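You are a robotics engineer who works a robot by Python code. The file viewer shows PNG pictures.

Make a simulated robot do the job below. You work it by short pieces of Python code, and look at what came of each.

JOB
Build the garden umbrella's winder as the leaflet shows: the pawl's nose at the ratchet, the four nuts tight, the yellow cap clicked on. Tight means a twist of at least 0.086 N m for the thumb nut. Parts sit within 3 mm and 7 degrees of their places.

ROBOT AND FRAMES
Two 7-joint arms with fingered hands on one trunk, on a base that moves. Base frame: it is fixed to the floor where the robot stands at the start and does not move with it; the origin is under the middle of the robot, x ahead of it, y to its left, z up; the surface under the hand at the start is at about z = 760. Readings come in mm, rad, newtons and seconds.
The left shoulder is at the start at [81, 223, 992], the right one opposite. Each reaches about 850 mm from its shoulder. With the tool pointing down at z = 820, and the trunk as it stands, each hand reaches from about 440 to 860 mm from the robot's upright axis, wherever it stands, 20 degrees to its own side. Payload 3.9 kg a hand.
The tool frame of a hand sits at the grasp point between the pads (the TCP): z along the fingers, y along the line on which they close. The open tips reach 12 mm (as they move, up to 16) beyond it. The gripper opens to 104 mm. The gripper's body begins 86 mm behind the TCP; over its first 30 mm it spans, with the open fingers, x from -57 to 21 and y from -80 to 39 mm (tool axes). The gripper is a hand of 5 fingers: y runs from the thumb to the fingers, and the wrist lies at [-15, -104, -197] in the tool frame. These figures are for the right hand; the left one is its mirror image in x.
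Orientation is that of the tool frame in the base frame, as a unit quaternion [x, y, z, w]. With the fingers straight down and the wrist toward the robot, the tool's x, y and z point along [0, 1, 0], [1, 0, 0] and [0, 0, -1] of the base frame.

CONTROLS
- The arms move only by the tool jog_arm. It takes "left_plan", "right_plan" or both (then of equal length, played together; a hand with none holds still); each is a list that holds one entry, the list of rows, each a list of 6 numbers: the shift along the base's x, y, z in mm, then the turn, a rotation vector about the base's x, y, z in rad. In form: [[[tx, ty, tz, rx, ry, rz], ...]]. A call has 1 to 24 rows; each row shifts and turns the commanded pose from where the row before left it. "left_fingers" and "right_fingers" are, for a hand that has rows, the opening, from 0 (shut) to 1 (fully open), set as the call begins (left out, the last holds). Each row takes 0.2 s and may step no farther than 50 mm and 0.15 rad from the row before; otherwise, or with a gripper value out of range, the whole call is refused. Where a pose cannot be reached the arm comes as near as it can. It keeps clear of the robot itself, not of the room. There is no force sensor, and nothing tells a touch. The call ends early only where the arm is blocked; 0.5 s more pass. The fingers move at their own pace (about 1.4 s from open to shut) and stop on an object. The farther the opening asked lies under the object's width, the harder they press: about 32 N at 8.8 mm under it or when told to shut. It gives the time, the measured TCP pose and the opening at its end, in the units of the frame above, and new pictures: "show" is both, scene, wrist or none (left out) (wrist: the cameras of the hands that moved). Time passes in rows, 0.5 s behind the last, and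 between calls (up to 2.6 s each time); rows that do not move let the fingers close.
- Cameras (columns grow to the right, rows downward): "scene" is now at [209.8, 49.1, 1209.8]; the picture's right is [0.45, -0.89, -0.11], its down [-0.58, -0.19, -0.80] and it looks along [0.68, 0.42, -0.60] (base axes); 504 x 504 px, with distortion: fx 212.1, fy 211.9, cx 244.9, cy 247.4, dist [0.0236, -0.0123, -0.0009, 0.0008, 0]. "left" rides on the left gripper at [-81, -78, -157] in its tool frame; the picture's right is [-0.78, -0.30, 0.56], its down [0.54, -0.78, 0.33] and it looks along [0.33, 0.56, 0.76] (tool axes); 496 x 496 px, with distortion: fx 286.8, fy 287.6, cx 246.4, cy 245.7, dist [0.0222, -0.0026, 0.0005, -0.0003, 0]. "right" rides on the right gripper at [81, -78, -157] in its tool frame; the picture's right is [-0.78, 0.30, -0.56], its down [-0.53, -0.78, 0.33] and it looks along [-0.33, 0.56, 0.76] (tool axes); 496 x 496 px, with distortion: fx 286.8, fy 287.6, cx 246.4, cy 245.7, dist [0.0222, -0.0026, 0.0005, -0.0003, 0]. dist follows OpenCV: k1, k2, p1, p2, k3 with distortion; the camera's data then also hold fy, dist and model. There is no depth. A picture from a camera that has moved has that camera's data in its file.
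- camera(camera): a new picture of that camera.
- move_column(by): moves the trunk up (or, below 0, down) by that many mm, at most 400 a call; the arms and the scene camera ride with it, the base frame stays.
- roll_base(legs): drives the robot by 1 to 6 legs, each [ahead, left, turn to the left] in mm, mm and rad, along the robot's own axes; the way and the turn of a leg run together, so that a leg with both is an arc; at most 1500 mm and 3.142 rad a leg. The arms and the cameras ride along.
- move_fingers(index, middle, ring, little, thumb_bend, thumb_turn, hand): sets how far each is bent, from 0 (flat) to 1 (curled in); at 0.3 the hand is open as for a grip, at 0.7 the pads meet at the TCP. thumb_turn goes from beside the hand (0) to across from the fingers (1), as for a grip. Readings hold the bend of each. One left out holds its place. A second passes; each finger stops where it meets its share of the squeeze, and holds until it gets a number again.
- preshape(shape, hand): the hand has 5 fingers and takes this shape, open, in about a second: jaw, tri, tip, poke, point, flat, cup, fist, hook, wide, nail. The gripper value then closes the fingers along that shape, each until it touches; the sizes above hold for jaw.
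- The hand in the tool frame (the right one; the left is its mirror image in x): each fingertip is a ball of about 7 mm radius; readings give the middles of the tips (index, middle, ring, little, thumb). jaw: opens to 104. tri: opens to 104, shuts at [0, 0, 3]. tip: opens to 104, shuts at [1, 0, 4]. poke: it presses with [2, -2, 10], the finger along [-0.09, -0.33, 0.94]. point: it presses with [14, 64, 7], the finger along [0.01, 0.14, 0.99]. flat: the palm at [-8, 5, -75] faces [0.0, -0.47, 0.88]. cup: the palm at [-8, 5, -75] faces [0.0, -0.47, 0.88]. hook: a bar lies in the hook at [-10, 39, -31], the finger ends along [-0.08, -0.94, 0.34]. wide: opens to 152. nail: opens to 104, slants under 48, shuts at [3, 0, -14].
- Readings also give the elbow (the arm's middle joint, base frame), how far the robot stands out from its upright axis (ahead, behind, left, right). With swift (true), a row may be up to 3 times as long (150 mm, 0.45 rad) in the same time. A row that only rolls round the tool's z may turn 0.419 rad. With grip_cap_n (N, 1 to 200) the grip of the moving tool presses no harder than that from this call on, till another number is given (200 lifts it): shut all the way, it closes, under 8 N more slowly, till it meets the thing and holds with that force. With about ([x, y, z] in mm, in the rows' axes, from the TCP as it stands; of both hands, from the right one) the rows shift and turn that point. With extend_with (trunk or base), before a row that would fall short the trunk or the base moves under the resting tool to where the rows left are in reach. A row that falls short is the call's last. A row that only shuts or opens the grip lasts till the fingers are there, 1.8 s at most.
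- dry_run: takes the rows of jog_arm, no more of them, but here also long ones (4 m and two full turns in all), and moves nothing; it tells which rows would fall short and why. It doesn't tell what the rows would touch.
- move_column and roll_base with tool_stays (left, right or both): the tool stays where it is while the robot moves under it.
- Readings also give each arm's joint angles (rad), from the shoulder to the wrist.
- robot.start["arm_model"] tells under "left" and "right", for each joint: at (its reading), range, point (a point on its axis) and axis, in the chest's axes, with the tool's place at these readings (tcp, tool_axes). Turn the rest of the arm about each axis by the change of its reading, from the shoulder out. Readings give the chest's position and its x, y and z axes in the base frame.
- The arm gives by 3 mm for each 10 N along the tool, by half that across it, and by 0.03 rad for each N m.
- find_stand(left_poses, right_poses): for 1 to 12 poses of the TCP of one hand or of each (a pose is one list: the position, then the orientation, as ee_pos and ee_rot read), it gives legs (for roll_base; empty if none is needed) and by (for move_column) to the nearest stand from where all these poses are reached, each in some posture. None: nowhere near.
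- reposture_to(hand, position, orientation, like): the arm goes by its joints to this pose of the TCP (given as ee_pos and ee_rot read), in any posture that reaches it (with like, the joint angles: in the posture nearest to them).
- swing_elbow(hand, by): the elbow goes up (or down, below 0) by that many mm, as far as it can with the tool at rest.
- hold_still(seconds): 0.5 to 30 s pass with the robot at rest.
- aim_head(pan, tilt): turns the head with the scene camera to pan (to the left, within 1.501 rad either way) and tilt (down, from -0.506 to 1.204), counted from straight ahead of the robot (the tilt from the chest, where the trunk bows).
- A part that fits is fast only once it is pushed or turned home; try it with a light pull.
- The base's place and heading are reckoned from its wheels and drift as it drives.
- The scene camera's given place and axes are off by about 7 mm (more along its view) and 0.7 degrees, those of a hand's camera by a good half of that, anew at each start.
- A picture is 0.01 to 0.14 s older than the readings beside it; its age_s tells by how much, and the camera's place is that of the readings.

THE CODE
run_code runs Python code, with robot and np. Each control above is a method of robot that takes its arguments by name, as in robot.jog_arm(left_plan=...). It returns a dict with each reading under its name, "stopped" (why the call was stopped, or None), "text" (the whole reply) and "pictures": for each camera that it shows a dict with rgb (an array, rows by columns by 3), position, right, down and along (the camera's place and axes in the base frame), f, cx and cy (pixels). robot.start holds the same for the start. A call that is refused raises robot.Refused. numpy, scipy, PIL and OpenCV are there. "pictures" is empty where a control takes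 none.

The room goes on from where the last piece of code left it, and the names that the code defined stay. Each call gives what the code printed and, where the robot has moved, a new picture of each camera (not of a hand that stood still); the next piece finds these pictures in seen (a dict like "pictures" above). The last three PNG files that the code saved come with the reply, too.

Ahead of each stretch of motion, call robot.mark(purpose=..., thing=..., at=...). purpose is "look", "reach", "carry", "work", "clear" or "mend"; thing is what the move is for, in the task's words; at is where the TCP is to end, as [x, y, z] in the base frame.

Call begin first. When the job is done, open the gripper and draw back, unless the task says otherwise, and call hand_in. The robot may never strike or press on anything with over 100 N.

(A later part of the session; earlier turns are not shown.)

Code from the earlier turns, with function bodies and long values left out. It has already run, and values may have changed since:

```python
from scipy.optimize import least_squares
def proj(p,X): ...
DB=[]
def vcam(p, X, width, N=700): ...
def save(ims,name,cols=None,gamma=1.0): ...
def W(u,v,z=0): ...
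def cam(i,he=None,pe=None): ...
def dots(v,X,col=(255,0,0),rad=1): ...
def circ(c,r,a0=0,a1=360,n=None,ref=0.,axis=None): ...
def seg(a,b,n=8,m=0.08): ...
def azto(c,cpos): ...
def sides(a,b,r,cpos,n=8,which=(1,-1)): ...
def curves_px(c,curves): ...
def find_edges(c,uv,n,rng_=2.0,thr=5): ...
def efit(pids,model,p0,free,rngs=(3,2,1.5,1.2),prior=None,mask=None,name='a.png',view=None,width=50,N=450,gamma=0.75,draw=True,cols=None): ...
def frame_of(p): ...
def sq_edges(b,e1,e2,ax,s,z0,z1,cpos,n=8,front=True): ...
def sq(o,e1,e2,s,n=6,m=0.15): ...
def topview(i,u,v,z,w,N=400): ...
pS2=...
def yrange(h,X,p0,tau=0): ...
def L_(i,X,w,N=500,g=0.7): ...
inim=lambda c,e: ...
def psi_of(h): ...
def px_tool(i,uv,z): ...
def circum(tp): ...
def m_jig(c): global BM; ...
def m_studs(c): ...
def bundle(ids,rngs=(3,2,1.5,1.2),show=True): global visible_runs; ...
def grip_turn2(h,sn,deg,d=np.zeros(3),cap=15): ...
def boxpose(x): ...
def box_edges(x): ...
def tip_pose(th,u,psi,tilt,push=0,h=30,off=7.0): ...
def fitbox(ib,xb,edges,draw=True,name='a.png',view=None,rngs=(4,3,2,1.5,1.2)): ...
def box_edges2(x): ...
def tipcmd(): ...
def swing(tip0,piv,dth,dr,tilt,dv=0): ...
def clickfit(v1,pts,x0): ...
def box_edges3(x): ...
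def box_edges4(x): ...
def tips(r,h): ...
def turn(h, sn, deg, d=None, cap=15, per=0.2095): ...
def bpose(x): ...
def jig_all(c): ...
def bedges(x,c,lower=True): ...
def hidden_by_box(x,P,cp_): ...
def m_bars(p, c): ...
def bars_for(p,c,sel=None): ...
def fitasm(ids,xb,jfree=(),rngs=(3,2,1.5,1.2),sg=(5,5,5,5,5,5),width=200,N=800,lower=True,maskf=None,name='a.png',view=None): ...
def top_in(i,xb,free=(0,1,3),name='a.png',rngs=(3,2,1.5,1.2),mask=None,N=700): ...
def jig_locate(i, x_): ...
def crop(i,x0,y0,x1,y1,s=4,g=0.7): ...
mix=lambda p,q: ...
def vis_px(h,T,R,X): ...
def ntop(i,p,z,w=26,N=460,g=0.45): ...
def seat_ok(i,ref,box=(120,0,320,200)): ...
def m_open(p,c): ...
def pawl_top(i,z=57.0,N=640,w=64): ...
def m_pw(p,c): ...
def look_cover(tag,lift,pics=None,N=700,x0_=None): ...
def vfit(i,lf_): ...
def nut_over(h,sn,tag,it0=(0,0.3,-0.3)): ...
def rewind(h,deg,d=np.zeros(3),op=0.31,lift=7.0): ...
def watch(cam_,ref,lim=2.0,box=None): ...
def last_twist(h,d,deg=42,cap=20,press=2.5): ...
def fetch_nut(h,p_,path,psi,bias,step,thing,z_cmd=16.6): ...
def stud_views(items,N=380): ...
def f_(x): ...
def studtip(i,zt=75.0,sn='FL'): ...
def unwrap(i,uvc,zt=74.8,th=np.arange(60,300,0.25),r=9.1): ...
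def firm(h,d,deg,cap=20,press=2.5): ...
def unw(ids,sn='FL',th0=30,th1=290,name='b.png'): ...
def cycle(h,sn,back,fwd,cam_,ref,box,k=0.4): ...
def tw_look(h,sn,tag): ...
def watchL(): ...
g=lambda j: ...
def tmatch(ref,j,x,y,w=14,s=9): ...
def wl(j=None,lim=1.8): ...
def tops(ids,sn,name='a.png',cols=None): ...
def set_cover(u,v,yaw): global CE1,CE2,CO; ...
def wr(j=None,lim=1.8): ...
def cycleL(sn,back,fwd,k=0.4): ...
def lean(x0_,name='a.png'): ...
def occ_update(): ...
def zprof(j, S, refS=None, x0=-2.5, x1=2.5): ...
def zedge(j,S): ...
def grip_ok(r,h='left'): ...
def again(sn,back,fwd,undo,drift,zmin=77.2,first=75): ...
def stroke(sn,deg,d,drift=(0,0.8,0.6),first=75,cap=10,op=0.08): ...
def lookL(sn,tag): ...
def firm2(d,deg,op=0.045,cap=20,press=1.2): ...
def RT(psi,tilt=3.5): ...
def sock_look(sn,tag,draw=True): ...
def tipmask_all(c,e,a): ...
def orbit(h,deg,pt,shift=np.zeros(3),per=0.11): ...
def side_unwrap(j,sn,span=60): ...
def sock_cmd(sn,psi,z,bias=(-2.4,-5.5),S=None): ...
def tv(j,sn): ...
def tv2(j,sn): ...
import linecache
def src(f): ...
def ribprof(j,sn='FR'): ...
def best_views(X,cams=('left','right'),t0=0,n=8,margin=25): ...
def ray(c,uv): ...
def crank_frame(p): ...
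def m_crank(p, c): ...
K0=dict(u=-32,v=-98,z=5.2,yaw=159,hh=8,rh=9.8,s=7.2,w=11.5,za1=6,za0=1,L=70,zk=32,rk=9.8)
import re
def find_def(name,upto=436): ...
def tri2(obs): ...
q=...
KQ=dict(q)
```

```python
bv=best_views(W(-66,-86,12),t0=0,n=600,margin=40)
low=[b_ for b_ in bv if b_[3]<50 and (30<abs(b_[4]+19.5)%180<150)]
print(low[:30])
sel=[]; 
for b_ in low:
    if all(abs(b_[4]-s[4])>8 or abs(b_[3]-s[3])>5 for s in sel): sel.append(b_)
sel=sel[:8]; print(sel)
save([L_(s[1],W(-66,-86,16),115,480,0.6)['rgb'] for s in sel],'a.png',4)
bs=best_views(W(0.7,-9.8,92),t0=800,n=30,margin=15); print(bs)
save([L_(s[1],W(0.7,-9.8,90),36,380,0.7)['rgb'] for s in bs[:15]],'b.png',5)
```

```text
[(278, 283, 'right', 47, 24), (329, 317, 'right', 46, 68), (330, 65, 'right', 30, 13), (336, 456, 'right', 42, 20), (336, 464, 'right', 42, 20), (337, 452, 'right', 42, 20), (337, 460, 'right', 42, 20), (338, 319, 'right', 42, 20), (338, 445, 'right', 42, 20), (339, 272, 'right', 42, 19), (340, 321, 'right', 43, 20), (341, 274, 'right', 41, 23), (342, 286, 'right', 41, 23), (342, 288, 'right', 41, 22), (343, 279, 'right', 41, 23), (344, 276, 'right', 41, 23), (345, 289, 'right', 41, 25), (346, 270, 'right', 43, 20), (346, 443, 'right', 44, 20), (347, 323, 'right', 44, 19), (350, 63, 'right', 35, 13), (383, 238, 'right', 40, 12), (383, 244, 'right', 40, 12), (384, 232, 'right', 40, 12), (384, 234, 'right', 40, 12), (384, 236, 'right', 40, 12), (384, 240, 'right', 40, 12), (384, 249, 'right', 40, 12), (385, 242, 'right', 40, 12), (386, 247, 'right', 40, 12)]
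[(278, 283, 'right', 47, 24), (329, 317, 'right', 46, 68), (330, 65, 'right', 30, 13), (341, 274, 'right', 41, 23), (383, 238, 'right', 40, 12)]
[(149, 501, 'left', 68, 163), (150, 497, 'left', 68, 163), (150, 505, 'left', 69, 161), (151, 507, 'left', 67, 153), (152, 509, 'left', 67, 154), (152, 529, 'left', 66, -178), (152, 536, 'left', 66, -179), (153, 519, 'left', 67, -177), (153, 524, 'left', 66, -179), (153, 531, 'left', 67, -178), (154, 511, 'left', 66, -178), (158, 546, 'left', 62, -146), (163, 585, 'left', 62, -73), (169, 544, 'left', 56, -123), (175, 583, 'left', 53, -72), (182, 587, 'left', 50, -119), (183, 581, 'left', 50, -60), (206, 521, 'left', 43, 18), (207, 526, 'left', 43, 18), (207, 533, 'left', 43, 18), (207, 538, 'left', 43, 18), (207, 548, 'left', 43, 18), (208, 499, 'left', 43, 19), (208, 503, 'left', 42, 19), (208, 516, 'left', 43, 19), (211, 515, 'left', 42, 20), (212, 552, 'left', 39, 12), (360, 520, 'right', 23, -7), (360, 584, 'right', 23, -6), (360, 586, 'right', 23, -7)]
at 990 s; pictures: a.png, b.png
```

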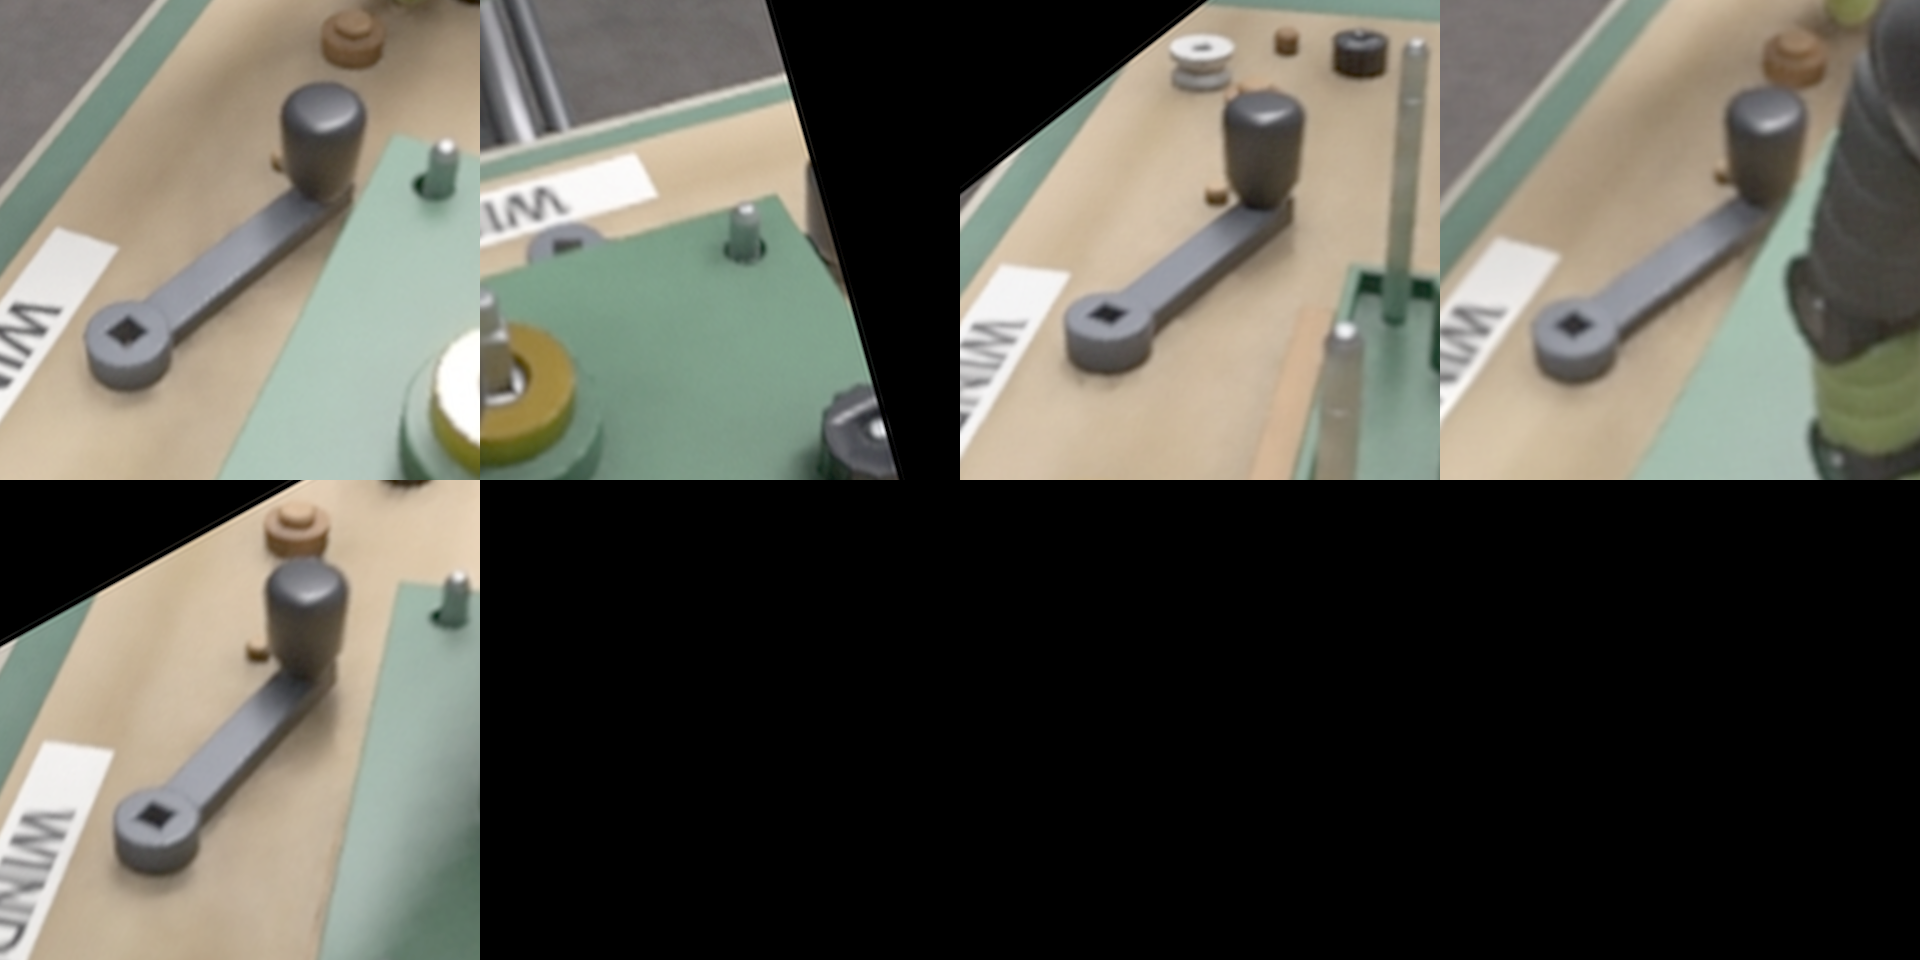

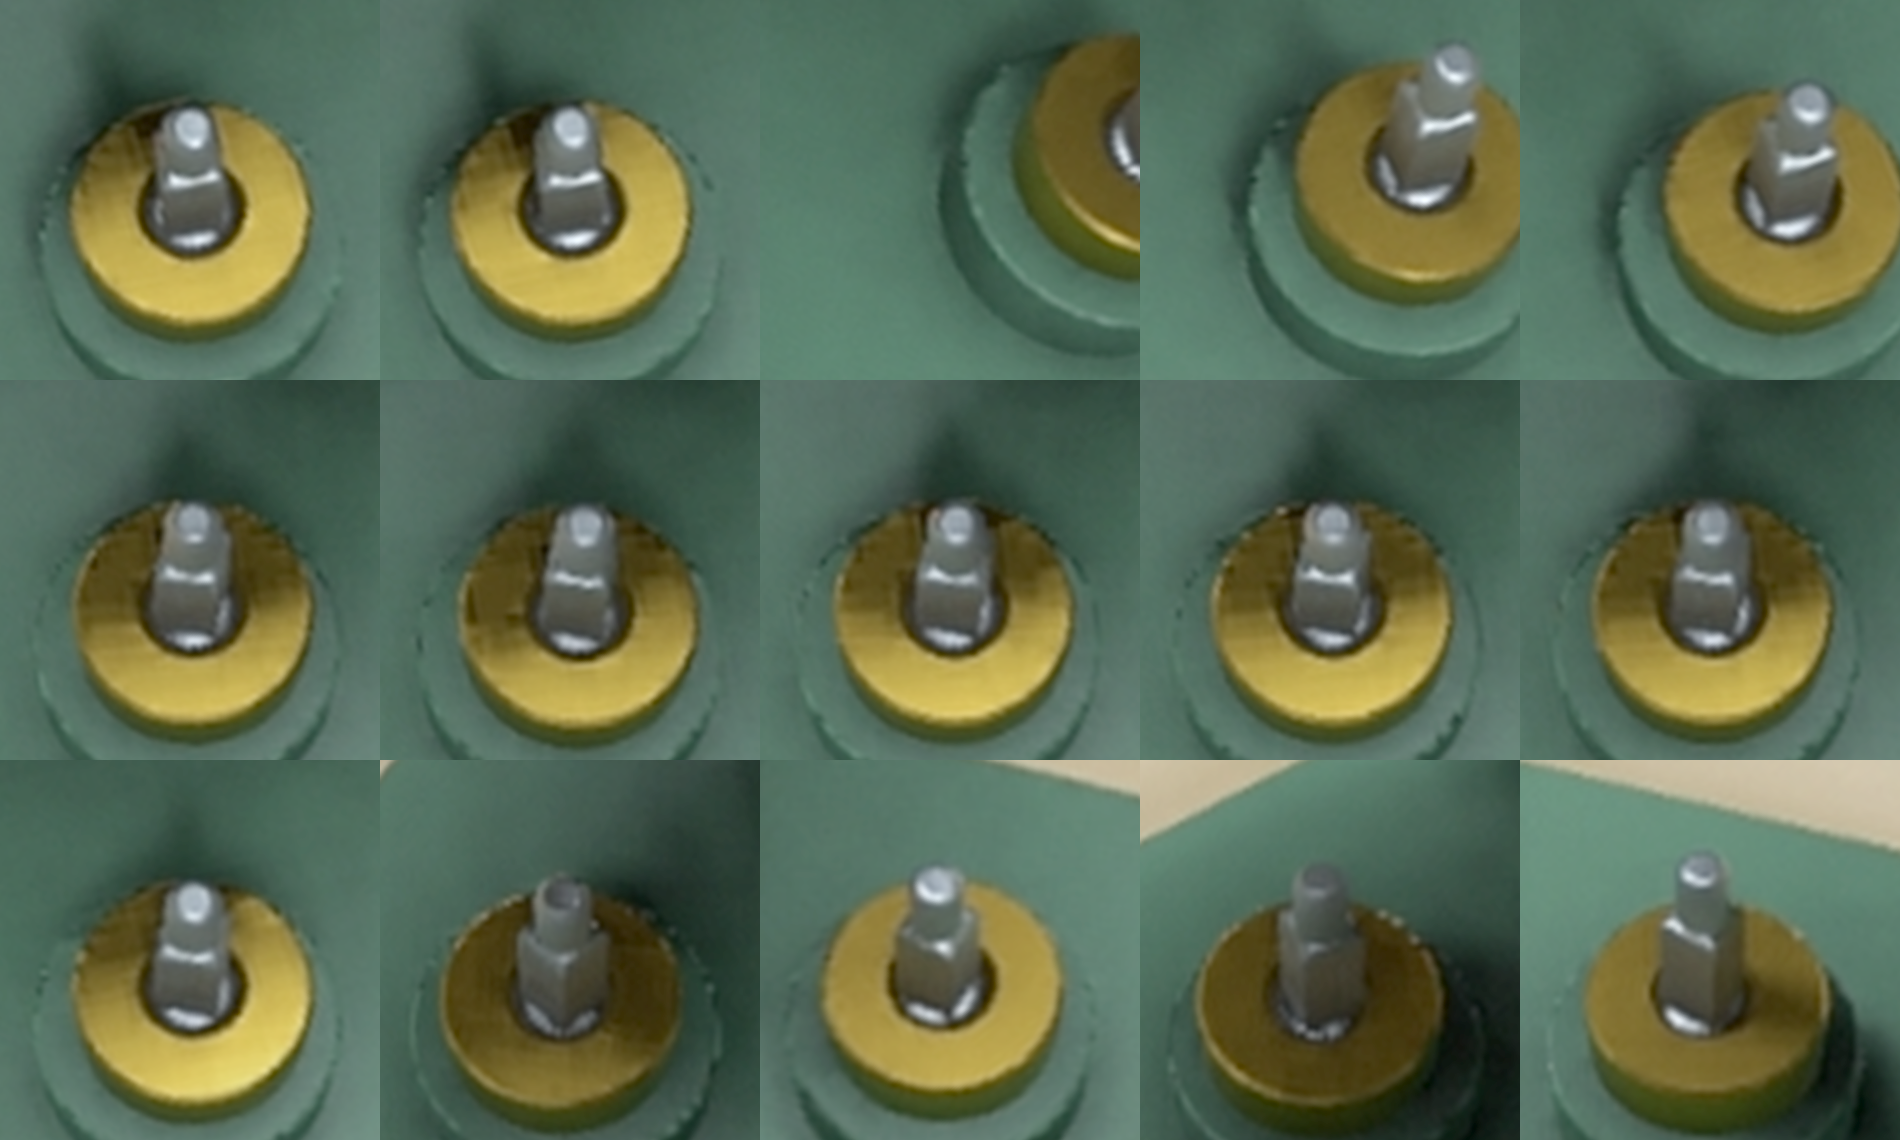

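```python
def bfit(pids,model,p0,free,rngs=(3,2,1.5,1.2),prior=None,mask=None,name='a.png',width=50,N=450,gamma=0.7,cols=None,sig=1.2,view=None,d0=None):
    p=dict(p0); c0=[cam(i) for i in pids]; D=np.zeros((len(pids),3)) if d0 is None else np.array(d0,float)
    def cs(D): return [dict(c,position=c['position']+d) for c,d in zip(c0,D)]
    for rg in rngs:
        E=[]
        for c,cc in zip(cs(D),c0):
            uv,n=curves_px(c,model(p,cc)); e,w=find_edges(c,uv,n,rg)
            if mask: w=w*mask(cc,e)
            E.append((e,n,w))
        def f(x):
            q=dict(p); q.update(zip(free,x)); Dd=x[len(free):].reshape(-1,3); out=[Dd.ravel()/sig]
            for c,cc,(e,n,w) in zip(cs(Dd),c0,E): out.append(w*((proj(c,np.vstack(model(q,cc)))-e)*n).sum(1)/0.25)
            for k,(m,s) in (prior or {}).items(): out.append([(q[k]-m)/s])
            return np.concatenate(out)
        r=least_squares(f,np.r_[[p[k] for k in free],D.ravel()],loss='cauchy',max_nfev=25); p.update(zip(free,r.x)); D=r.x[len(free):].reshape(-1,3)
    sd=np.sqrt(np.diag(np.linalg.pinv(r.jac.T@r.jac)))
    print(' '.join('%s=%.2f(%.2f)'%(k,p[k],s) for k,s in zip(free,sd)),'| med px %.2f'%(0.25*np.median(np.abs(r.fun[r.fun!=0]))))
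    vs=[]
    for c,cc,(e,n,w) in zip(cs(D),c0,E):
        P=np.vstack(model(p,cc)); v=vcam(c,(P.min(0)+P.max(0))/2 if view is None else view,width,N); v['rgb']=(255*(v['rgb']/255.)**gamma).astype(np.uint8)
        dots(v,P[w>0]); dots(v,P[w==0],(0,0,255)); vs.append(v)
    if name: save(vs,name,cols)
    return p,D
def m_crank(p,c):
    o,e1,e2,ax=crank_frame(p); cp_=c['position']; L=[]; parts=p.get('parts','hsak')
    top=o+ax*p['hh']; a=azto(o,cp_)
    if 'h' in parts:
        L+=[circ(top-0.3*ax,p['rh']-0.15,100,260,ref=a,n=18,axis=ax),circ(o+0.3*ax,p['rh']-0.15,-70,70,ref=a,n=16,axis=ax)]+sides(o,top,p['rh'],cp_,3)
    if 's' in parts: L+=sq(top,e1,e2,p['s'],5,0.2)
    if 'a' in parts:
        side=p.get('_side',{}).get(c['id'])
        if side is None: side=((cp_-o)@e2)
        for sg in (1,-1):
            z=p['za0'] if side*sg>12 else p['za1']
            L.append(seg(o+e1*14+e2*sg*p['w']/2+ax*z,o+e1*(p['L']-p.get('amar',16))+e2*sg*p['w']/2+ax*z,16))
            if side*sg>90: L.append(seg(o+e1*14+e2*sg*p['w']/2+ax*p['za1'],o+e1*(p['L']-p.get('amar',16))+e2*sg*p['w']/2+ax*p['za1'],16))
    if 'k' in parts:
        k=o+e1*p['L']; ak=azto(k,cp_); d=cp_-k; el=np.arcsin(d[2]/np.linalg.norm(d)); rf=p.get('rf',3.5)
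        L+=[circ(k+ax*(p['zk']-rf+rf*np.cos(el)*0.8),p['rk']-rf+rf*min(1,np.sin(el)+0.1),105,255,ref=ak,n=18,axis=ax)]+sides(k+ax*(p['zk']-16),k+ax*(p['zk']-5),p['rk'],cp_,6)
    return L
ids=[587,585,416,424,605,283,65,238,519]
K1=dict(KQ,za0=2,za1=8,hh=10,s=7.2,zk=38,L=68,rk=10,pitch=0)
K1['_side']={j:float((cam(j)['position']-crank_frame(K1)[0])@crank_frame(K1)[2]) for j in ids}; print(K1['_side'])
q,D=bfit(ids,m_crank,K1,['u','v','yaw','hh','rh','s','w','za1','za0','L','zk','rk','pitch'],rngs=(3,2,1.5,1.2,1.2),mask=inim,width=105,N=600,cols=3,gamma=0.6,prior={'pitch':(0,2)})
print(D.round(1)); KQ=dict(q); KQ.pop('_side')
```

```text
{587: 21.039703848836343, 585: -32.73053811901268, 416: 19.301557575576634, 424: -9.588644932035221, 605: -0.7918038944017398, 283: -129.37521118493078, 65: -155.2302699693208, 238: -154.59162475382126, 519: -71.50567940027628}
u=-33.42(0.74) v=-98.01(0.57) yaw=160.42(0.03) hh=10.18(0.09) rh=9.83(0.04) s=6.94(0.06) w=11.53(0.07) za1=7.64(0.14) za0=0.62(0.16) L=66.67(0.25) zk=36.22(0.29) rk=10.17(0.05) pitch=0.55(0.19) | med px 0.13
[[ 0.7 -0.4 -0.4]
 [ 0.2 -0.2  1. ]
 [-0.4 -0.2 -0.8]
 [-1.3 -0.9 -2.2]
 [-0.2 -1.6  1.4]
 [ 0.5  1.7  1.8]
 [ 0.2  2.3  0.6]
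 [-0.7  2.4  0.8]
 [15.1  7.1 41.8]]
at 990 s; pictures: a.png
```

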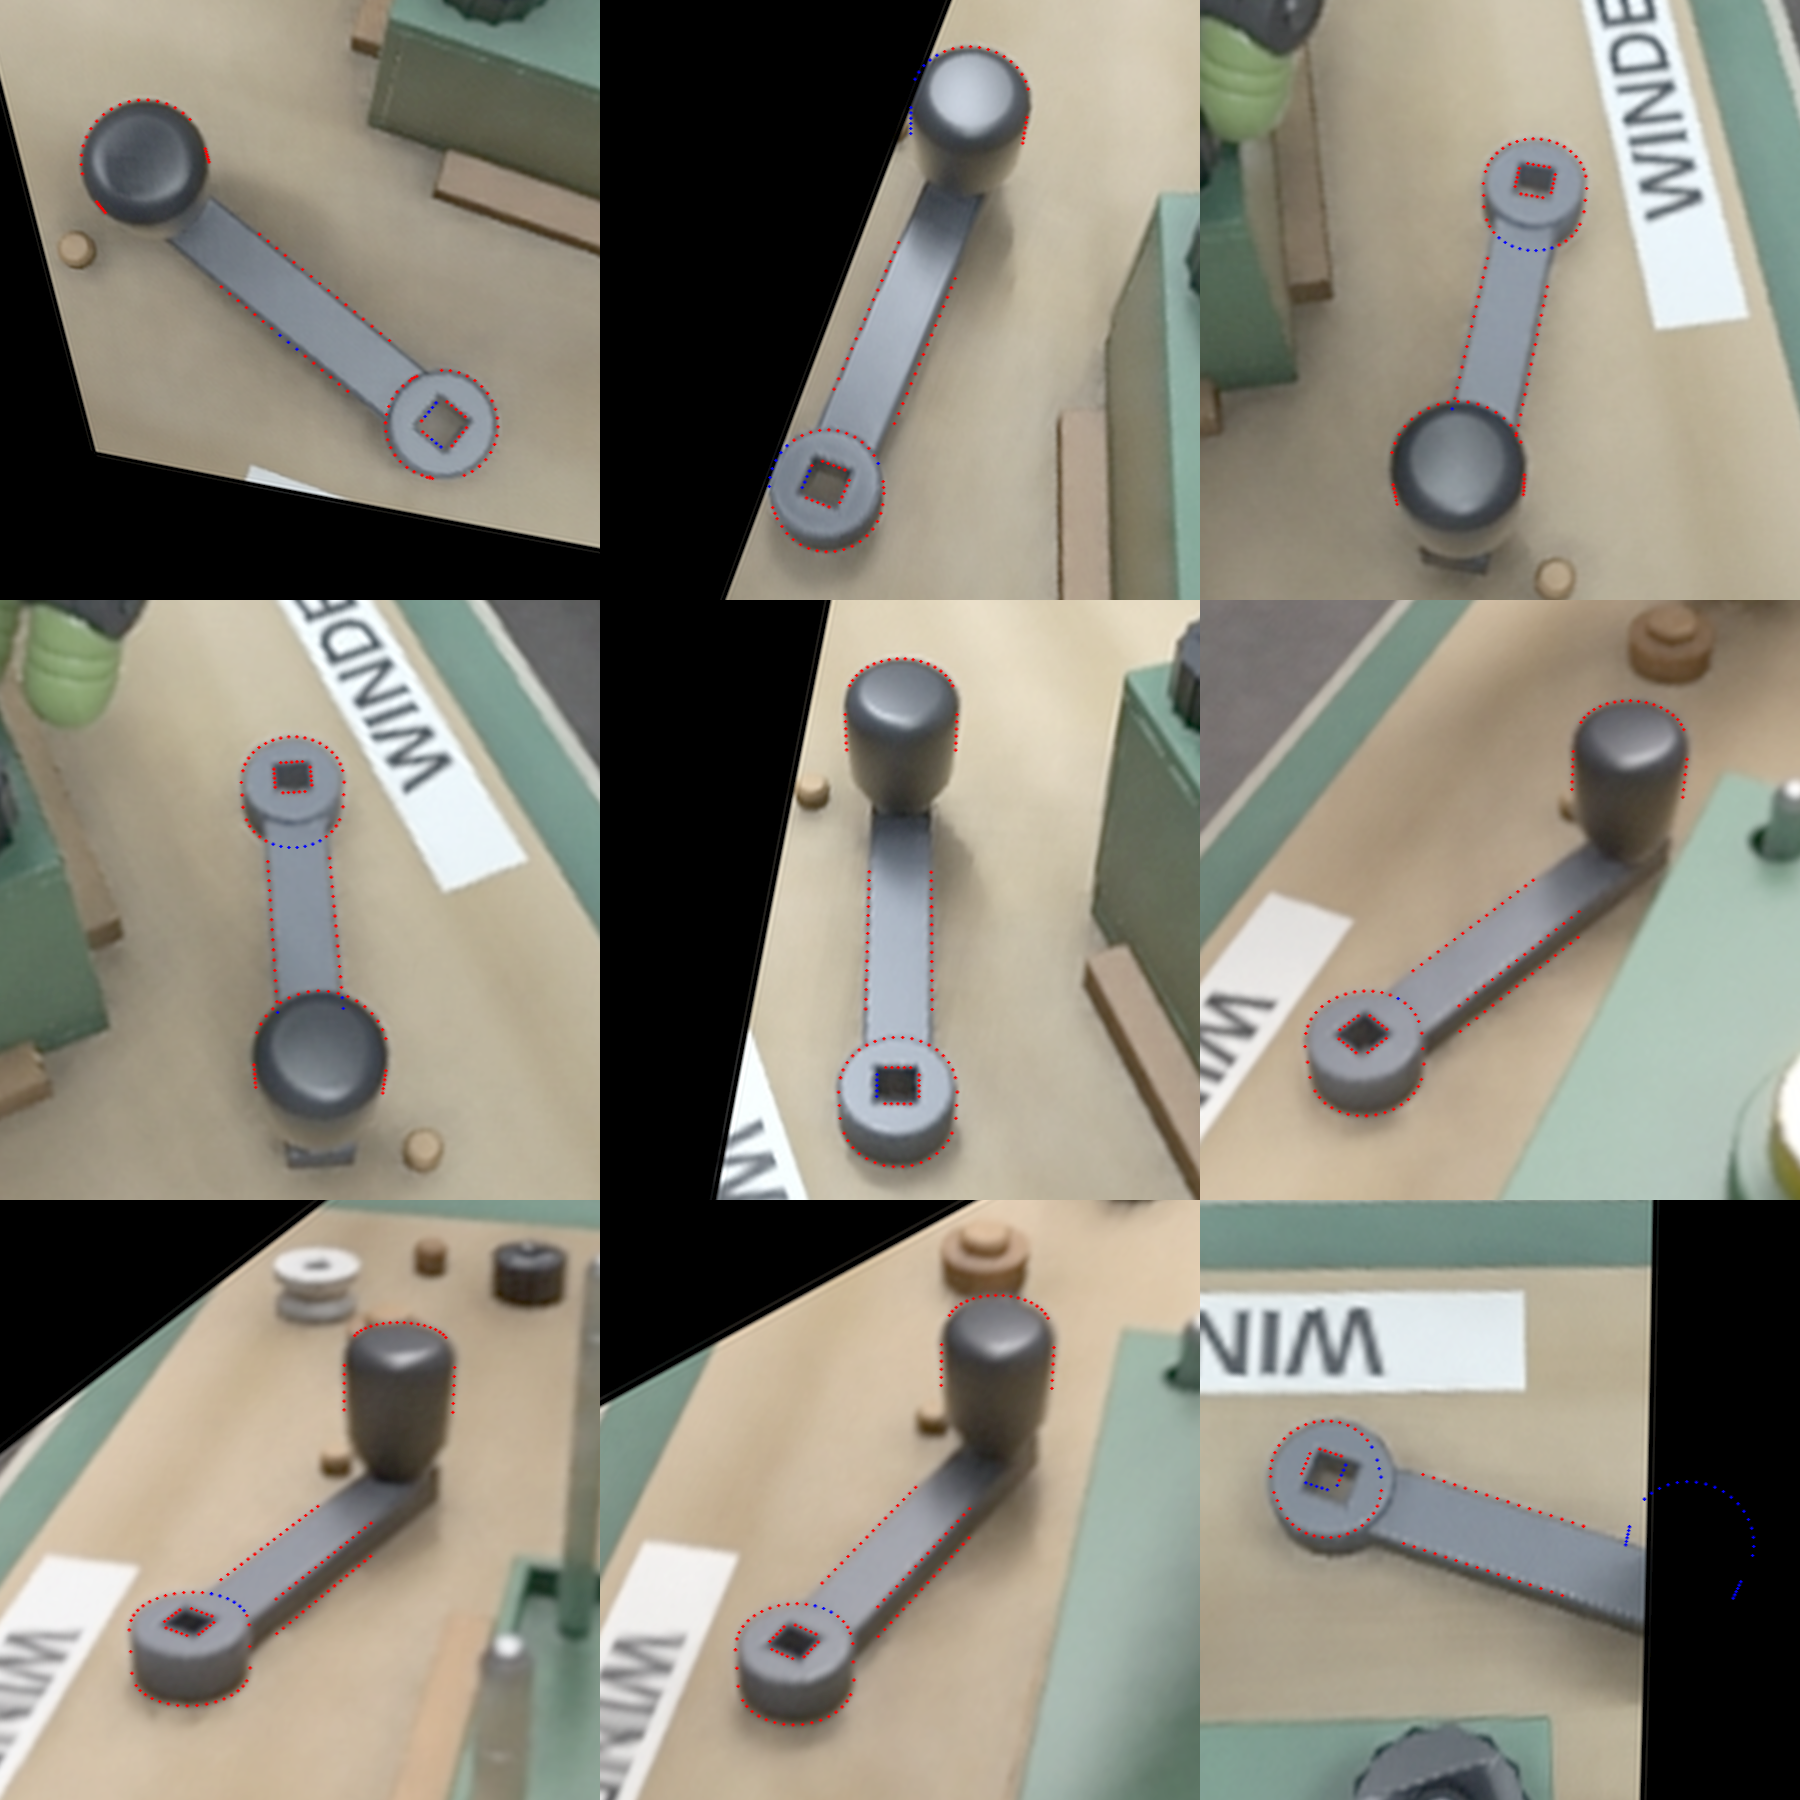

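```python
print('pick',yrange('left',W(-96,-76,32),30),'lifted',yrange('left',W(-96,-76,135),30),'place',yrange('left',W(67,-14,112),-60),yrange('left',W(67,-14,135),-60))
src(sq_edges); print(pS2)
def m_top(p,c):
    # the shaft above the bush: (u,v) axis at z 82
    b=W(p['u'],p['v'],82.0); e1,e2,ax=frame_of(p); cp_=c['position']; a=azto(b,cp_); L=[]
    L+=[circ(b+ax*(p['zb']-82),p['rb'],100,260,ref=a,n=20,axis=ax),circ(b+ax*(p['zb']-82),p['rb'],-80,80,ref=a,n=20,axis=ax)]
    cn=[p['s2']/2*(i*e1+j*e2) for i,j in ((1,1),(-1,1),(-1,-1),(1,-1))]; nr=[e2,-e1,-e2,e1]; d=cp_-b; d=d-ax*(d@ax); d/=np.linalg.norm(d); vis=[d@n_ for n_ in nr]
    for k in range(4):
        if (vis[k]>0)!=(vis[k-1]>0): L.append(seg(b+cn[k]+ax*5,b+cn[k]+ax*(p['z3']-83),7))
        elif vis[k]>0.3 and vis[k-1]>0.3: L.append(seg(b+cn[k]+ax*3,b+cn[k]+ax*(p['z3']-84),7))
        if vis[k]>0.5 and p.get('top',1): L.append(seg(b+cn[k]+ax*(p['z3']-82),b+cn[(k+1)%4]+ax*(p['z3']-82),5,0.2))
    L+=[circ(b+ax*(p['z4']-82-0.8),p['rt']-0.3,100,260,ref=a,n=8,axis=ax)]
    return L
TQ=dict(u=0.7,v=-9.8,yaw=-8,s2=6.0,z3=96,z4=102,rt=2.6,zb=81.8,rb=11.8,ta=0,tb=0,top=0)
src(frame_of)
ids=[501,529,519,546,585,583,587,544]
q,D=bfit(ids,m_top,TQ,['u','v','yaw','s2','rb','z4'],rngs=(2,1.5,1.2,1.0),mask=inim,width=34,N=450,cols=4,sig=1.5)
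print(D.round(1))
```

```text
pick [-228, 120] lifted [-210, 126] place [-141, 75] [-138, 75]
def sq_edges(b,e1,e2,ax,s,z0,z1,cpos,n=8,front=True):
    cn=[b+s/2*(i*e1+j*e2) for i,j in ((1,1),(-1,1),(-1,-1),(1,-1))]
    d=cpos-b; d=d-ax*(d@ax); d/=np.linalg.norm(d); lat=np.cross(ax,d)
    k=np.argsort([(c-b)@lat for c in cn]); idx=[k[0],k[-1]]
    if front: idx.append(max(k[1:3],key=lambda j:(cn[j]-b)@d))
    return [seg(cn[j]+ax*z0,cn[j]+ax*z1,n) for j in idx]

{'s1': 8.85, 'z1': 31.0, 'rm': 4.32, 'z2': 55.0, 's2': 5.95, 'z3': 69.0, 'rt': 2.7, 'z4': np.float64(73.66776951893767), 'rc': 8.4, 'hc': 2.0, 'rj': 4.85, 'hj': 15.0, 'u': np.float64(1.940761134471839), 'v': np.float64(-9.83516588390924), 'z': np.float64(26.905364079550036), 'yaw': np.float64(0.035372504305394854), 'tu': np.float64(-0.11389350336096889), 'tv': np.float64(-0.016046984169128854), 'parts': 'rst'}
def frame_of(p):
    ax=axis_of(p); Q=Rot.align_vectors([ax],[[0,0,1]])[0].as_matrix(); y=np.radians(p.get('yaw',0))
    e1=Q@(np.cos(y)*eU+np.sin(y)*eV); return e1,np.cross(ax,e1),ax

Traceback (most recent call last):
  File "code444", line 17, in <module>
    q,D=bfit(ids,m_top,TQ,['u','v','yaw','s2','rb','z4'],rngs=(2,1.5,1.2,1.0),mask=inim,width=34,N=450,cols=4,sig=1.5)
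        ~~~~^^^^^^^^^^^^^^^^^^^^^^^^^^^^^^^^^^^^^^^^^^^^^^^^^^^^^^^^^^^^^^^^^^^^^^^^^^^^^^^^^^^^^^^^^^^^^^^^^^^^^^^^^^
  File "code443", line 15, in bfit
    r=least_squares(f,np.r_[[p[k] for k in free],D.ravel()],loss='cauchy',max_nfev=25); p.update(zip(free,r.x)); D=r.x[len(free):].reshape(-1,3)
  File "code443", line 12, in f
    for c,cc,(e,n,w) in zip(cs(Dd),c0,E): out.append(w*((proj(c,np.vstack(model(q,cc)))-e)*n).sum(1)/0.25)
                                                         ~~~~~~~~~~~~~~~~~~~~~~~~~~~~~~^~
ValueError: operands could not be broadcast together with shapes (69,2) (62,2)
at 990 s; pictures: none, as the robot has not moved
```

```python
def m_top(p,c):
    b=W(p['u'],p['v'],82.0); e1,e2,ax=frame_of(p); cp_=c['position']; a=azto(b,cp_); L=[]
    if p.get('bush',1): L+=[circ(b+ax*(p['zb']-82),p['rb'],100,260,ref=a,n=20,axis=ax),circ(b+ax*(p['zb']-82),p['rb'],-80,80,ref=a,n=20,axis=ax)]
    f1,f2,_=frame_of(dict(yaw=p['yaw0']))
    cn=[p['s2']/2*(i*e1+j*e2) for i,j in ((1,1),(-1,1),(-1,-1),(1,-1))]; nr=[f2,-f1,-f2,f1]; d=cp_-W(0.7,-9.8,82); d[2]=0; d/=np.linalg.norm(d); vis=[d@n_ for n_ in nr]
    for k in range(4):
        if (vis[k]>0)!=(vis[k-1]>0): L.append(seg(b+cn[k]+ax*5,b+cn[k]+ax*(p['z3']-83),7))
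        elif vis[k]>0.3 and vis[k-1]>0.3: L.append(seg(b+cn[k]+ax*3,b+cn[k]+ax*(p['z3']-84),7))
    L+=[circ(b+ax*(p['z4']-82-0.8),p['rt']-0.3,100,260,ref=a,n=8,axis=ax)]
    return L
TQ=dict(u=0.7,v=-9.8,yaw=-8,yaw0=-8,s2=6.0,z3=96,z4=102,rt=2.6,zb=81.8,rb=11.8,tu=0,tv=0)
ids=[501,529,519,546,585,583,587,544]
q,D=bfit(ids,m_top,TQ,['u','v','yaw','s2','rb','z4'],rngs=(2,1.5,1.2,1.0),mask=inim,width=34,N=450,cols=4,sig=1.5)
print(D.round(1))
```

```text
u=-0.26(0.67) v=-9.61(0.64) yaw=-10.75(0.56) s2=5.94(0.04) rb=11.59(0.05) z4=100.72(0.14) | med px 0.16
[[ -0.4  -3.3 -11.4]
 [  0.3   0.6   0.4]
 [  0.5   0.7   0.3]
 [ -0.2   0.2   0.3]
 [ -0.3  -0.2   0.1]
 [ -0.    0.1  -0.5]
 [ -0.3   0.3  -0.4]
 [  2.6  -1.   -4.7]]
at 990 s; pictures: a.png
```

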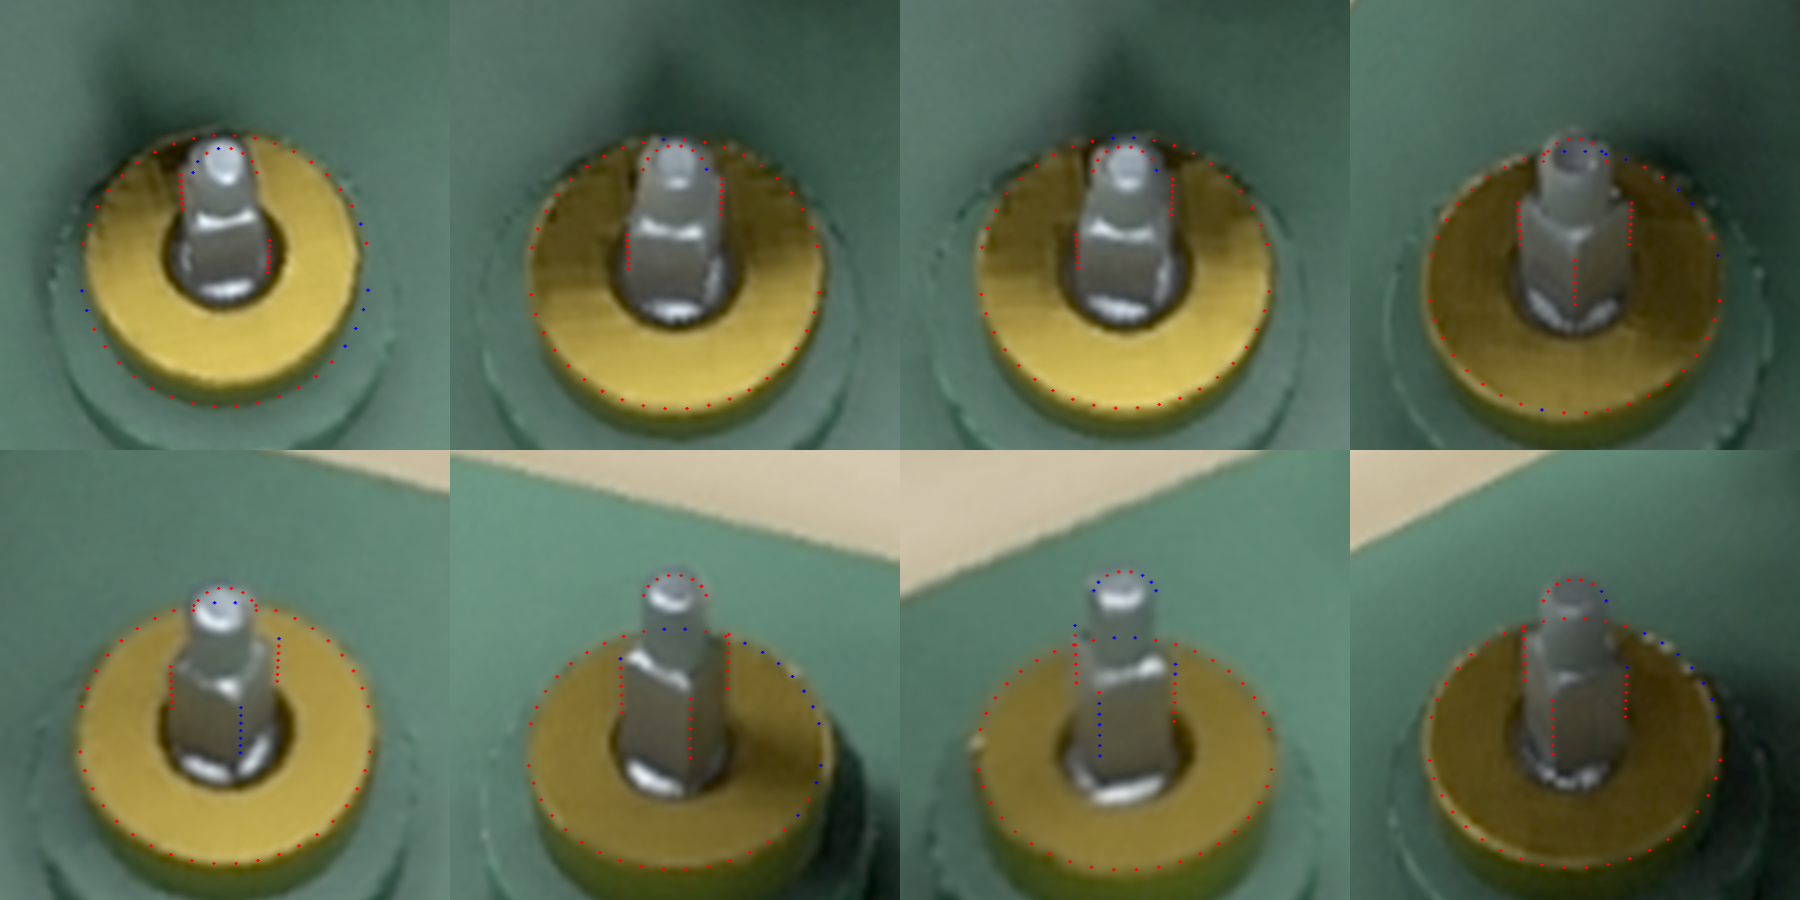

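```python
print([(p['id'],p['cam'][0],p['tag'],round(p['read'].get('t',0))) for p in DB[140:470] if p['cam']!='scene'])
```

```text
down', 241), (208, 'r', 'cover down', 241), (209, 'l', 'pre flanged bush', 247), (210, 'r', 'pre flanged bush', 247), (211, 'l', 'flanged bush gripped', 250), (212, 'r', 'flanged bush gripped', 250), (213, 'l', 'fbush over shaft', 254), (214, 'r', 'fbush over shaft', 254), (215, 'l', 'fbush on stub', 255), (216, 'r', 'fbush on stub', 255), (217, 'l', 'fbush on square', 257), (218, 'r', 'fbush on square', 257), (219, 'l', 'fbush at boss', 258), (220, 'r', 'fbush at boss', 258), (221, 'l', 'fbush in boss', 259), (222, 'r', 'fbush in boss', 259), (223, 'l', 'fbush released', 261), (224, 'r', 'fbush released', 261), (225, 'l', 'pre nuts', 266), (226, 'r', 'pre nuts', 266), (227, 'l', 'nuts between', 269), (228, 'r', 'nuts between', 269), (229, 'l', 'nuts gripped', 271), (230, 'r', 'nuts gripped', 271), (231, 'l', 'nut over BL', 276), (232, 'r', 'nut over BL', 276), (233, 'l', 'nut at BL', 276), (234, 'r', 'nut at BL', 276), (235, 'l', 'nut on BL', 278), (236, 'r', 'nut on BL', 278), (237, 'l', 'nut on BL 2', 279), (238, 'r', 'nut on BL 2', 279), (239, 'l', 'nut on BL 3', 280), (240, 'r', 'nut on BL 3', 280), (241, 'l', 'nut BL turned 180', 284), (242, 'r', 'nut BL turned 180', 284), (243, 'l', 'BL open 1', 289), (244, 'r', 'BL open 1', 289), (245, 'l', 'BL gripped', 291), (246, 'l', 'BL turned 2', 296), (247, 'r', 'BL turned 2', 296), (248, 'l', 'BL open 2', 301), (249, 'r', 'BL open 2', 301), (250, 'l', 'BL open 2b', 301), (251, 'l', 'BL turned 3', 306), (252, 'l', 'BL open 3', 310), (253, 'l', 'BL turned 4', 317), (254, 'l', 'BL open 4', 322), (255, 'l', 'BL g5', 324), (256, 'l', 'BL g5+', 326), (257, 'l', 'BL g5+', 328), (258, 'l', 'BL g5+',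 330), (259, 'l', 'BL open 5', 335), (260, 'l', 'BL g6', 336), (261, 'l', 'BL g6+', 338), (262, 'l', 'BL g6+', 339), (263, 'l', 'BL g6+', 340), (264, 'l', 'BL open 6', 343), (265, 'l', 'BL g7', 344), (266, 'l', 'BL g7+', 346), (267, 'l', 'BL g7+', 347), (268, 'l', 'BL done', 348), (269, 'l', 'nut over BR', 352), (270, 'r', 'nut over BR', 352), (271, 'l', 'nut on BR', 353), (272, 'r', 'nut on BR', 353), (273, 'r', 'BR stroke 1', 358), (274, 'r', 'BR open 1', 362), (275, 'r', 'BR stroke 2', 369), (276, 'r', 'BR open 2', 374), (278, 'l', 'tipped', 374), (279, 'r', 'tipped', 374), (280, 'r', 'mend 1', 378), (282, 'r', 'mend 2', 380), (283, 'r', 'mend 3', 383), (285, 'r', 'over BR, to undo', 390), (286, 'r', 'BR undo 1', 396), (287, 'r', 'BR undo open', 401), (288, 'r', 'BR undo 2', 407), (289, 'r', 'BR lift test', 408), (290, 'l', 'over BL, to undo', 412), (291, 'r', 'over BL, to undo', 412), (293, 'l', 'over the stray winder', 416), (294, 'r', 'over the stray winder', 416), (295, 'l', 'winder lifted', 421), (296, 'r', 'winder lifted', 421), (297, 'l', 'winder over jig', 424), (298, 'r', 'winder over jig', 424), (299, 'l', 'winder in jig', 426), (300, 'r', 'winder in jig', 426), (301, 'l', 'winder in jig 2', 428), (302, 'r', 'winder in jig 2', 428), (304, 'l', 'winder over jig 2', 430), (305, 'r', 'winder over jig 2', 430), (306, 'l', 'winder in jig 3', 432), (307, 'r', 'winder in jig 3', 432), (308, 'l', 'winder in jig 4', 433), (309, 'r', 'winder in jig 4', 433), (310, 'l', 'winder in jig 5', 434), (311, 'r', 'winder in jig 5', 434), (312, 'l', 'winder released', 434), (313, 'r', 'winder released', 434), (314, 'l', 'winder released 2', 435), (315, 'r', 'winder released 2', 435), (316, 'l', 'over BR again', 441), (317, 'r', 'over BR again', 441), (318, 'l', 'BR undo 3', 448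), (319, 'r', 'BR undo 3', 448), (320, 'l', 'BR lift test 2', 449), (321, 'r', 'BR lift test 2', 449), (322, 'l', 'BR lift test 3', 450), (323, 'r', 'BR lift test 3', 450), (324, 'l', 'over BL, to undo', 454), (325, 'r', 'over BL, to undo', 454), (326, 'l', 'BL undo open', 457), (327, 'r', 'nut set down', 457), (328, 'l', 'BL loosen', 461), (329, 'r', 'BL loosen', 461), (330, 'l', 'BL undo open 2', 463), (331, 'l', 'BL undo 1', 467), (332, 'l', 'BL undo open 3', 471), (333, 'r', 'watch', 478), (334, 'l', 'BL undo open', 482), (335, 'r', 'watch', 482), (336, 'r', 'watch', 487), (337, 'l', 'BL undo open', 491), (338, 'r', 'watch', 491), (339, 'r', 'watch', 496), (340, 'l', 'BL undo open', 500), (341, 'r', 'watch', 500), (342, 'l', 'BL undone', 506), (343, 'r', 'BL undone', 506), (344, 'l', 'BL lift test', 508), (345, 'r', 'BL lift test', 508), (346, 'l', 'BL lift test 2', 509), (347, 'r', 'BL lift test 2', 509), (348, 'l', 'BL nut set down', 514), (349, 'r', 'BL nut set down', 514), (350, 'l', 'BL nut set down 2', 514), (351, 'l', 'over cover', 518), (352, 'r', 'over cover', 518), (353, 'l', 'cover gripped again', 522), (354, 'r', 'cover gripped again', 522), (355, 'l', 'cover up 10', 523), (356, 'r', 'cover up 10', 523), (357, 'l', 'cover up', 526), (358, 'r', 'cover up', 526), (360, 'l', 'cover coming down', 528), (361, 'r', 'cover coming down', 528), (362, 'l', 'cover lower', 530), (363, 'r', 'cover lower', 530), (364, 'l', 'cover on studs', 532), (365, 'r', 'cover on studs', 532), (366, 'l', 'cover down again', 535), (367, 'r', 'cover down again', 535), (368, 'l', 'over BL nut', 539), (369, 'r', 'over BL nut', 539), (370, 'l', 'BL nut between', 540), (371, 'l', 'nut over BL again', 545), (372, 'l', 'nut on BL again', 547), (373, 'r', 'watch', 547), (374, 'l', 'BL on 1',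 552), (375, 'r', 'BL on 1', 552), (376, 'l', 'BL on open', 557), (377, 'r', 'watch', 557), (378, 'r', 'watch', 563), (379, 'l', 'BL on open', 569), (380, 'r', 'watch', 569), (381, 'r', 'watch', 575), (382, 'l', 'BL on open', 580), (383, 'r', 'watch', 580), (384, 'r', 'watch', 586), (385, 'l', 'BL on open', 592), (386, 'r', 'watch', 592), (387, 'l', 'BL home 180', 597), (388, 'l', 'BL home 235', 600), (389, 'r', 'watch', 600), (390, 'r', 'watch', 602), (391, 'l', 'eased', 602), (392, 'l', 'BL before last twist', 607), (393, 'r', 'watch', 607), (394, 'l', 'BL twisted', 611), (395, 'r', 'watch', 611), (396, 'l', 'BL tight again', 612), (397, 'r', 'watch', 612), (398, 'l', 'over the second thumb nut', 616), (399, 'l', 'the second thumb nut between', 617), (400, 'l', 'nut over FL', 622), (401, 'l', 'nut on FL', 624), (402, 'r', 'watch', 624), (403, 'l', 'FL on 1', 629), (404, 'r', 'watch', 629), (405, 'r', 'watch', 636), (406, 'l', 'FL open 2', 636), (407, 'r', 'watch', 641), (408, 'l', 'FL after 2', 641), (409, 'r', 'watch', 647), (410, 'l', 'FL open 3', 647), (411, 'r', 'watch', 654), (412, 'l', 'FL after 3', 654), (413, 'r', 'watch', 660), (414, 'l', 'FL open 4', 660), (415, 'r', 'watch', 666), (416, 'l', 'FL after 4', 666), (417, 'r', 'watch', 669), (418, 'l', 'FL twist 1', 669), (419, 'r', 'watch', 670), (420, 'l', 'FL twist 2', 670), (421, 'r', 'watch', 671), (422, 'l', 'FL twist 3', 671), (423, 'r', 'watch', 675), (424, 'l', 'FL open 5', 675), (425, 'r', 'watch', 677), (426, 'l', 'FL check 1', 677), (427, 'r', 'watch', 678), (428, 'l', 'FL check 2', 678), (429, 'r', 'watch', 679), (430, 'l', 'FL check 3', 679), (431, 'r', 'watch', 681), (432, 'l', 'FL open 6', 681), (433, 'r', 'watch', 683), (434, 'l', 'FL check 4', 683), (435, 'r', 'watch', 684), (436, 'l', 'FL check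 5', 684), (437, 'r', 'watch', 685), (438, 'l', 'FL check 6', 685), (439, 'r', 'watch', 688), (440, 'r', 'watch', 692), (441, 'l', 'observer', 692), (442, 'r', 'nut3 between', 692), (443, 'r', 'nut over BR', 698), (444, 'l', 'watch', 698), (445, 'r', 'nut on BR', 700), (446, 'l', 'watch', 700), (447, 'r', 'BR on 1', 705), (448, 'l', 'watch', 705), (449, 'l', 'watch', 707), (450, 'r', 'BR open', 707), (451, 'l', 'watch', 711), (452, 'r', 'BR open 2', 711), (453, 'l', 'watch', 716), (454, 'r', 'BR after 2', 716), (455, 'l', 'watch', 722), (456, 'r', 'BR open', 722), (457, 'l', 'watch', 727), (458, 'r', 'BR after', 727), (459, 'l', 'watch', 733), (460, 'r', 'BR open', 733), (461, 'l', 'watch', 739), (462, 'r', 'BR after', 739), (463, 'l', 'watch', 745), (464, 'r', 'BR open', 745), (465, 'l', 'watch', 749), (466, 'r', 'BR after', 749), (467, 'l', 'watch', 752), (468, 'r', 'BR twist 1', 752), (469, 'l', 'watch', 754)]
at 990 s; pictures: none, as the robot has not moved
```

```python
print([(p['id'],p['cam'][0],p['tag'],round(p['read'].get('t',0))) for p in DB[160:206] if p['cam']!='scene'])
ims=[]
for j in (357,358,360,361):
    v=L_(j,W(14,-6,55),95,480,0.6)['rgb']; ims.append(v)
for j in (357,358,360,361):
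    ims.append((255*(topview(j,14,-6,58,95,480)/255.)**0.6).astype(np.uint8))
save(ims,'a.png',4)
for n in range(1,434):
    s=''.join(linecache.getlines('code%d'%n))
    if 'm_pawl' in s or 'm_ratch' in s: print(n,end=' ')
```

```text
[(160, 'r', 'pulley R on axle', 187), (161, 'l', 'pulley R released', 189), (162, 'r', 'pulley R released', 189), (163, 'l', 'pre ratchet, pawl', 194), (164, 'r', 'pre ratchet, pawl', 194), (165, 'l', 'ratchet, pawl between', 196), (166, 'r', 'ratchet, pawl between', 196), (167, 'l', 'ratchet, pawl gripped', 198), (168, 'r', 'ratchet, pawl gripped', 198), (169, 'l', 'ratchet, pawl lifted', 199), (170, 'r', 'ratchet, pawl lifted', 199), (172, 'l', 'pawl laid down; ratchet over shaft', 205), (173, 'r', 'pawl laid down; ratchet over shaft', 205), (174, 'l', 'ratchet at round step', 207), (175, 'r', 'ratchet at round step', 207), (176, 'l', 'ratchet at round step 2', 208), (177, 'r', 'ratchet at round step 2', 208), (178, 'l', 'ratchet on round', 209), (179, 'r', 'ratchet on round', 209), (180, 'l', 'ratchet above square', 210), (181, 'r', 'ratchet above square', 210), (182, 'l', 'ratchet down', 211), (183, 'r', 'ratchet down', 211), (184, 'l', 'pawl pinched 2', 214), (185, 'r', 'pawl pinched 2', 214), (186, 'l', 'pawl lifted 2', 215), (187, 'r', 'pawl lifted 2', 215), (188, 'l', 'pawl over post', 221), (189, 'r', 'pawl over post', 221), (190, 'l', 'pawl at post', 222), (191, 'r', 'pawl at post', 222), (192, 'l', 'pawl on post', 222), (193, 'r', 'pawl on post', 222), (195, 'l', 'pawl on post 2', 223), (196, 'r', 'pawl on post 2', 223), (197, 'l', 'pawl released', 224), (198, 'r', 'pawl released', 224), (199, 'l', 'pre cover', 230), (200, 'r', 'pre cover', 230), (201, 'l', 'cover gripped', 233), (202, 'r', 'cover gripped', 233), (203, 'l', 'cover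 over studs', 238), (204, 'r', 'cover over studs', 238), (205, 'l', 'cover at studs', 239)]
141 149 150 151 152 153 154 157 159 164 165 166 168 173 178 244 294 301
at 990 s; pictures: a.png
```

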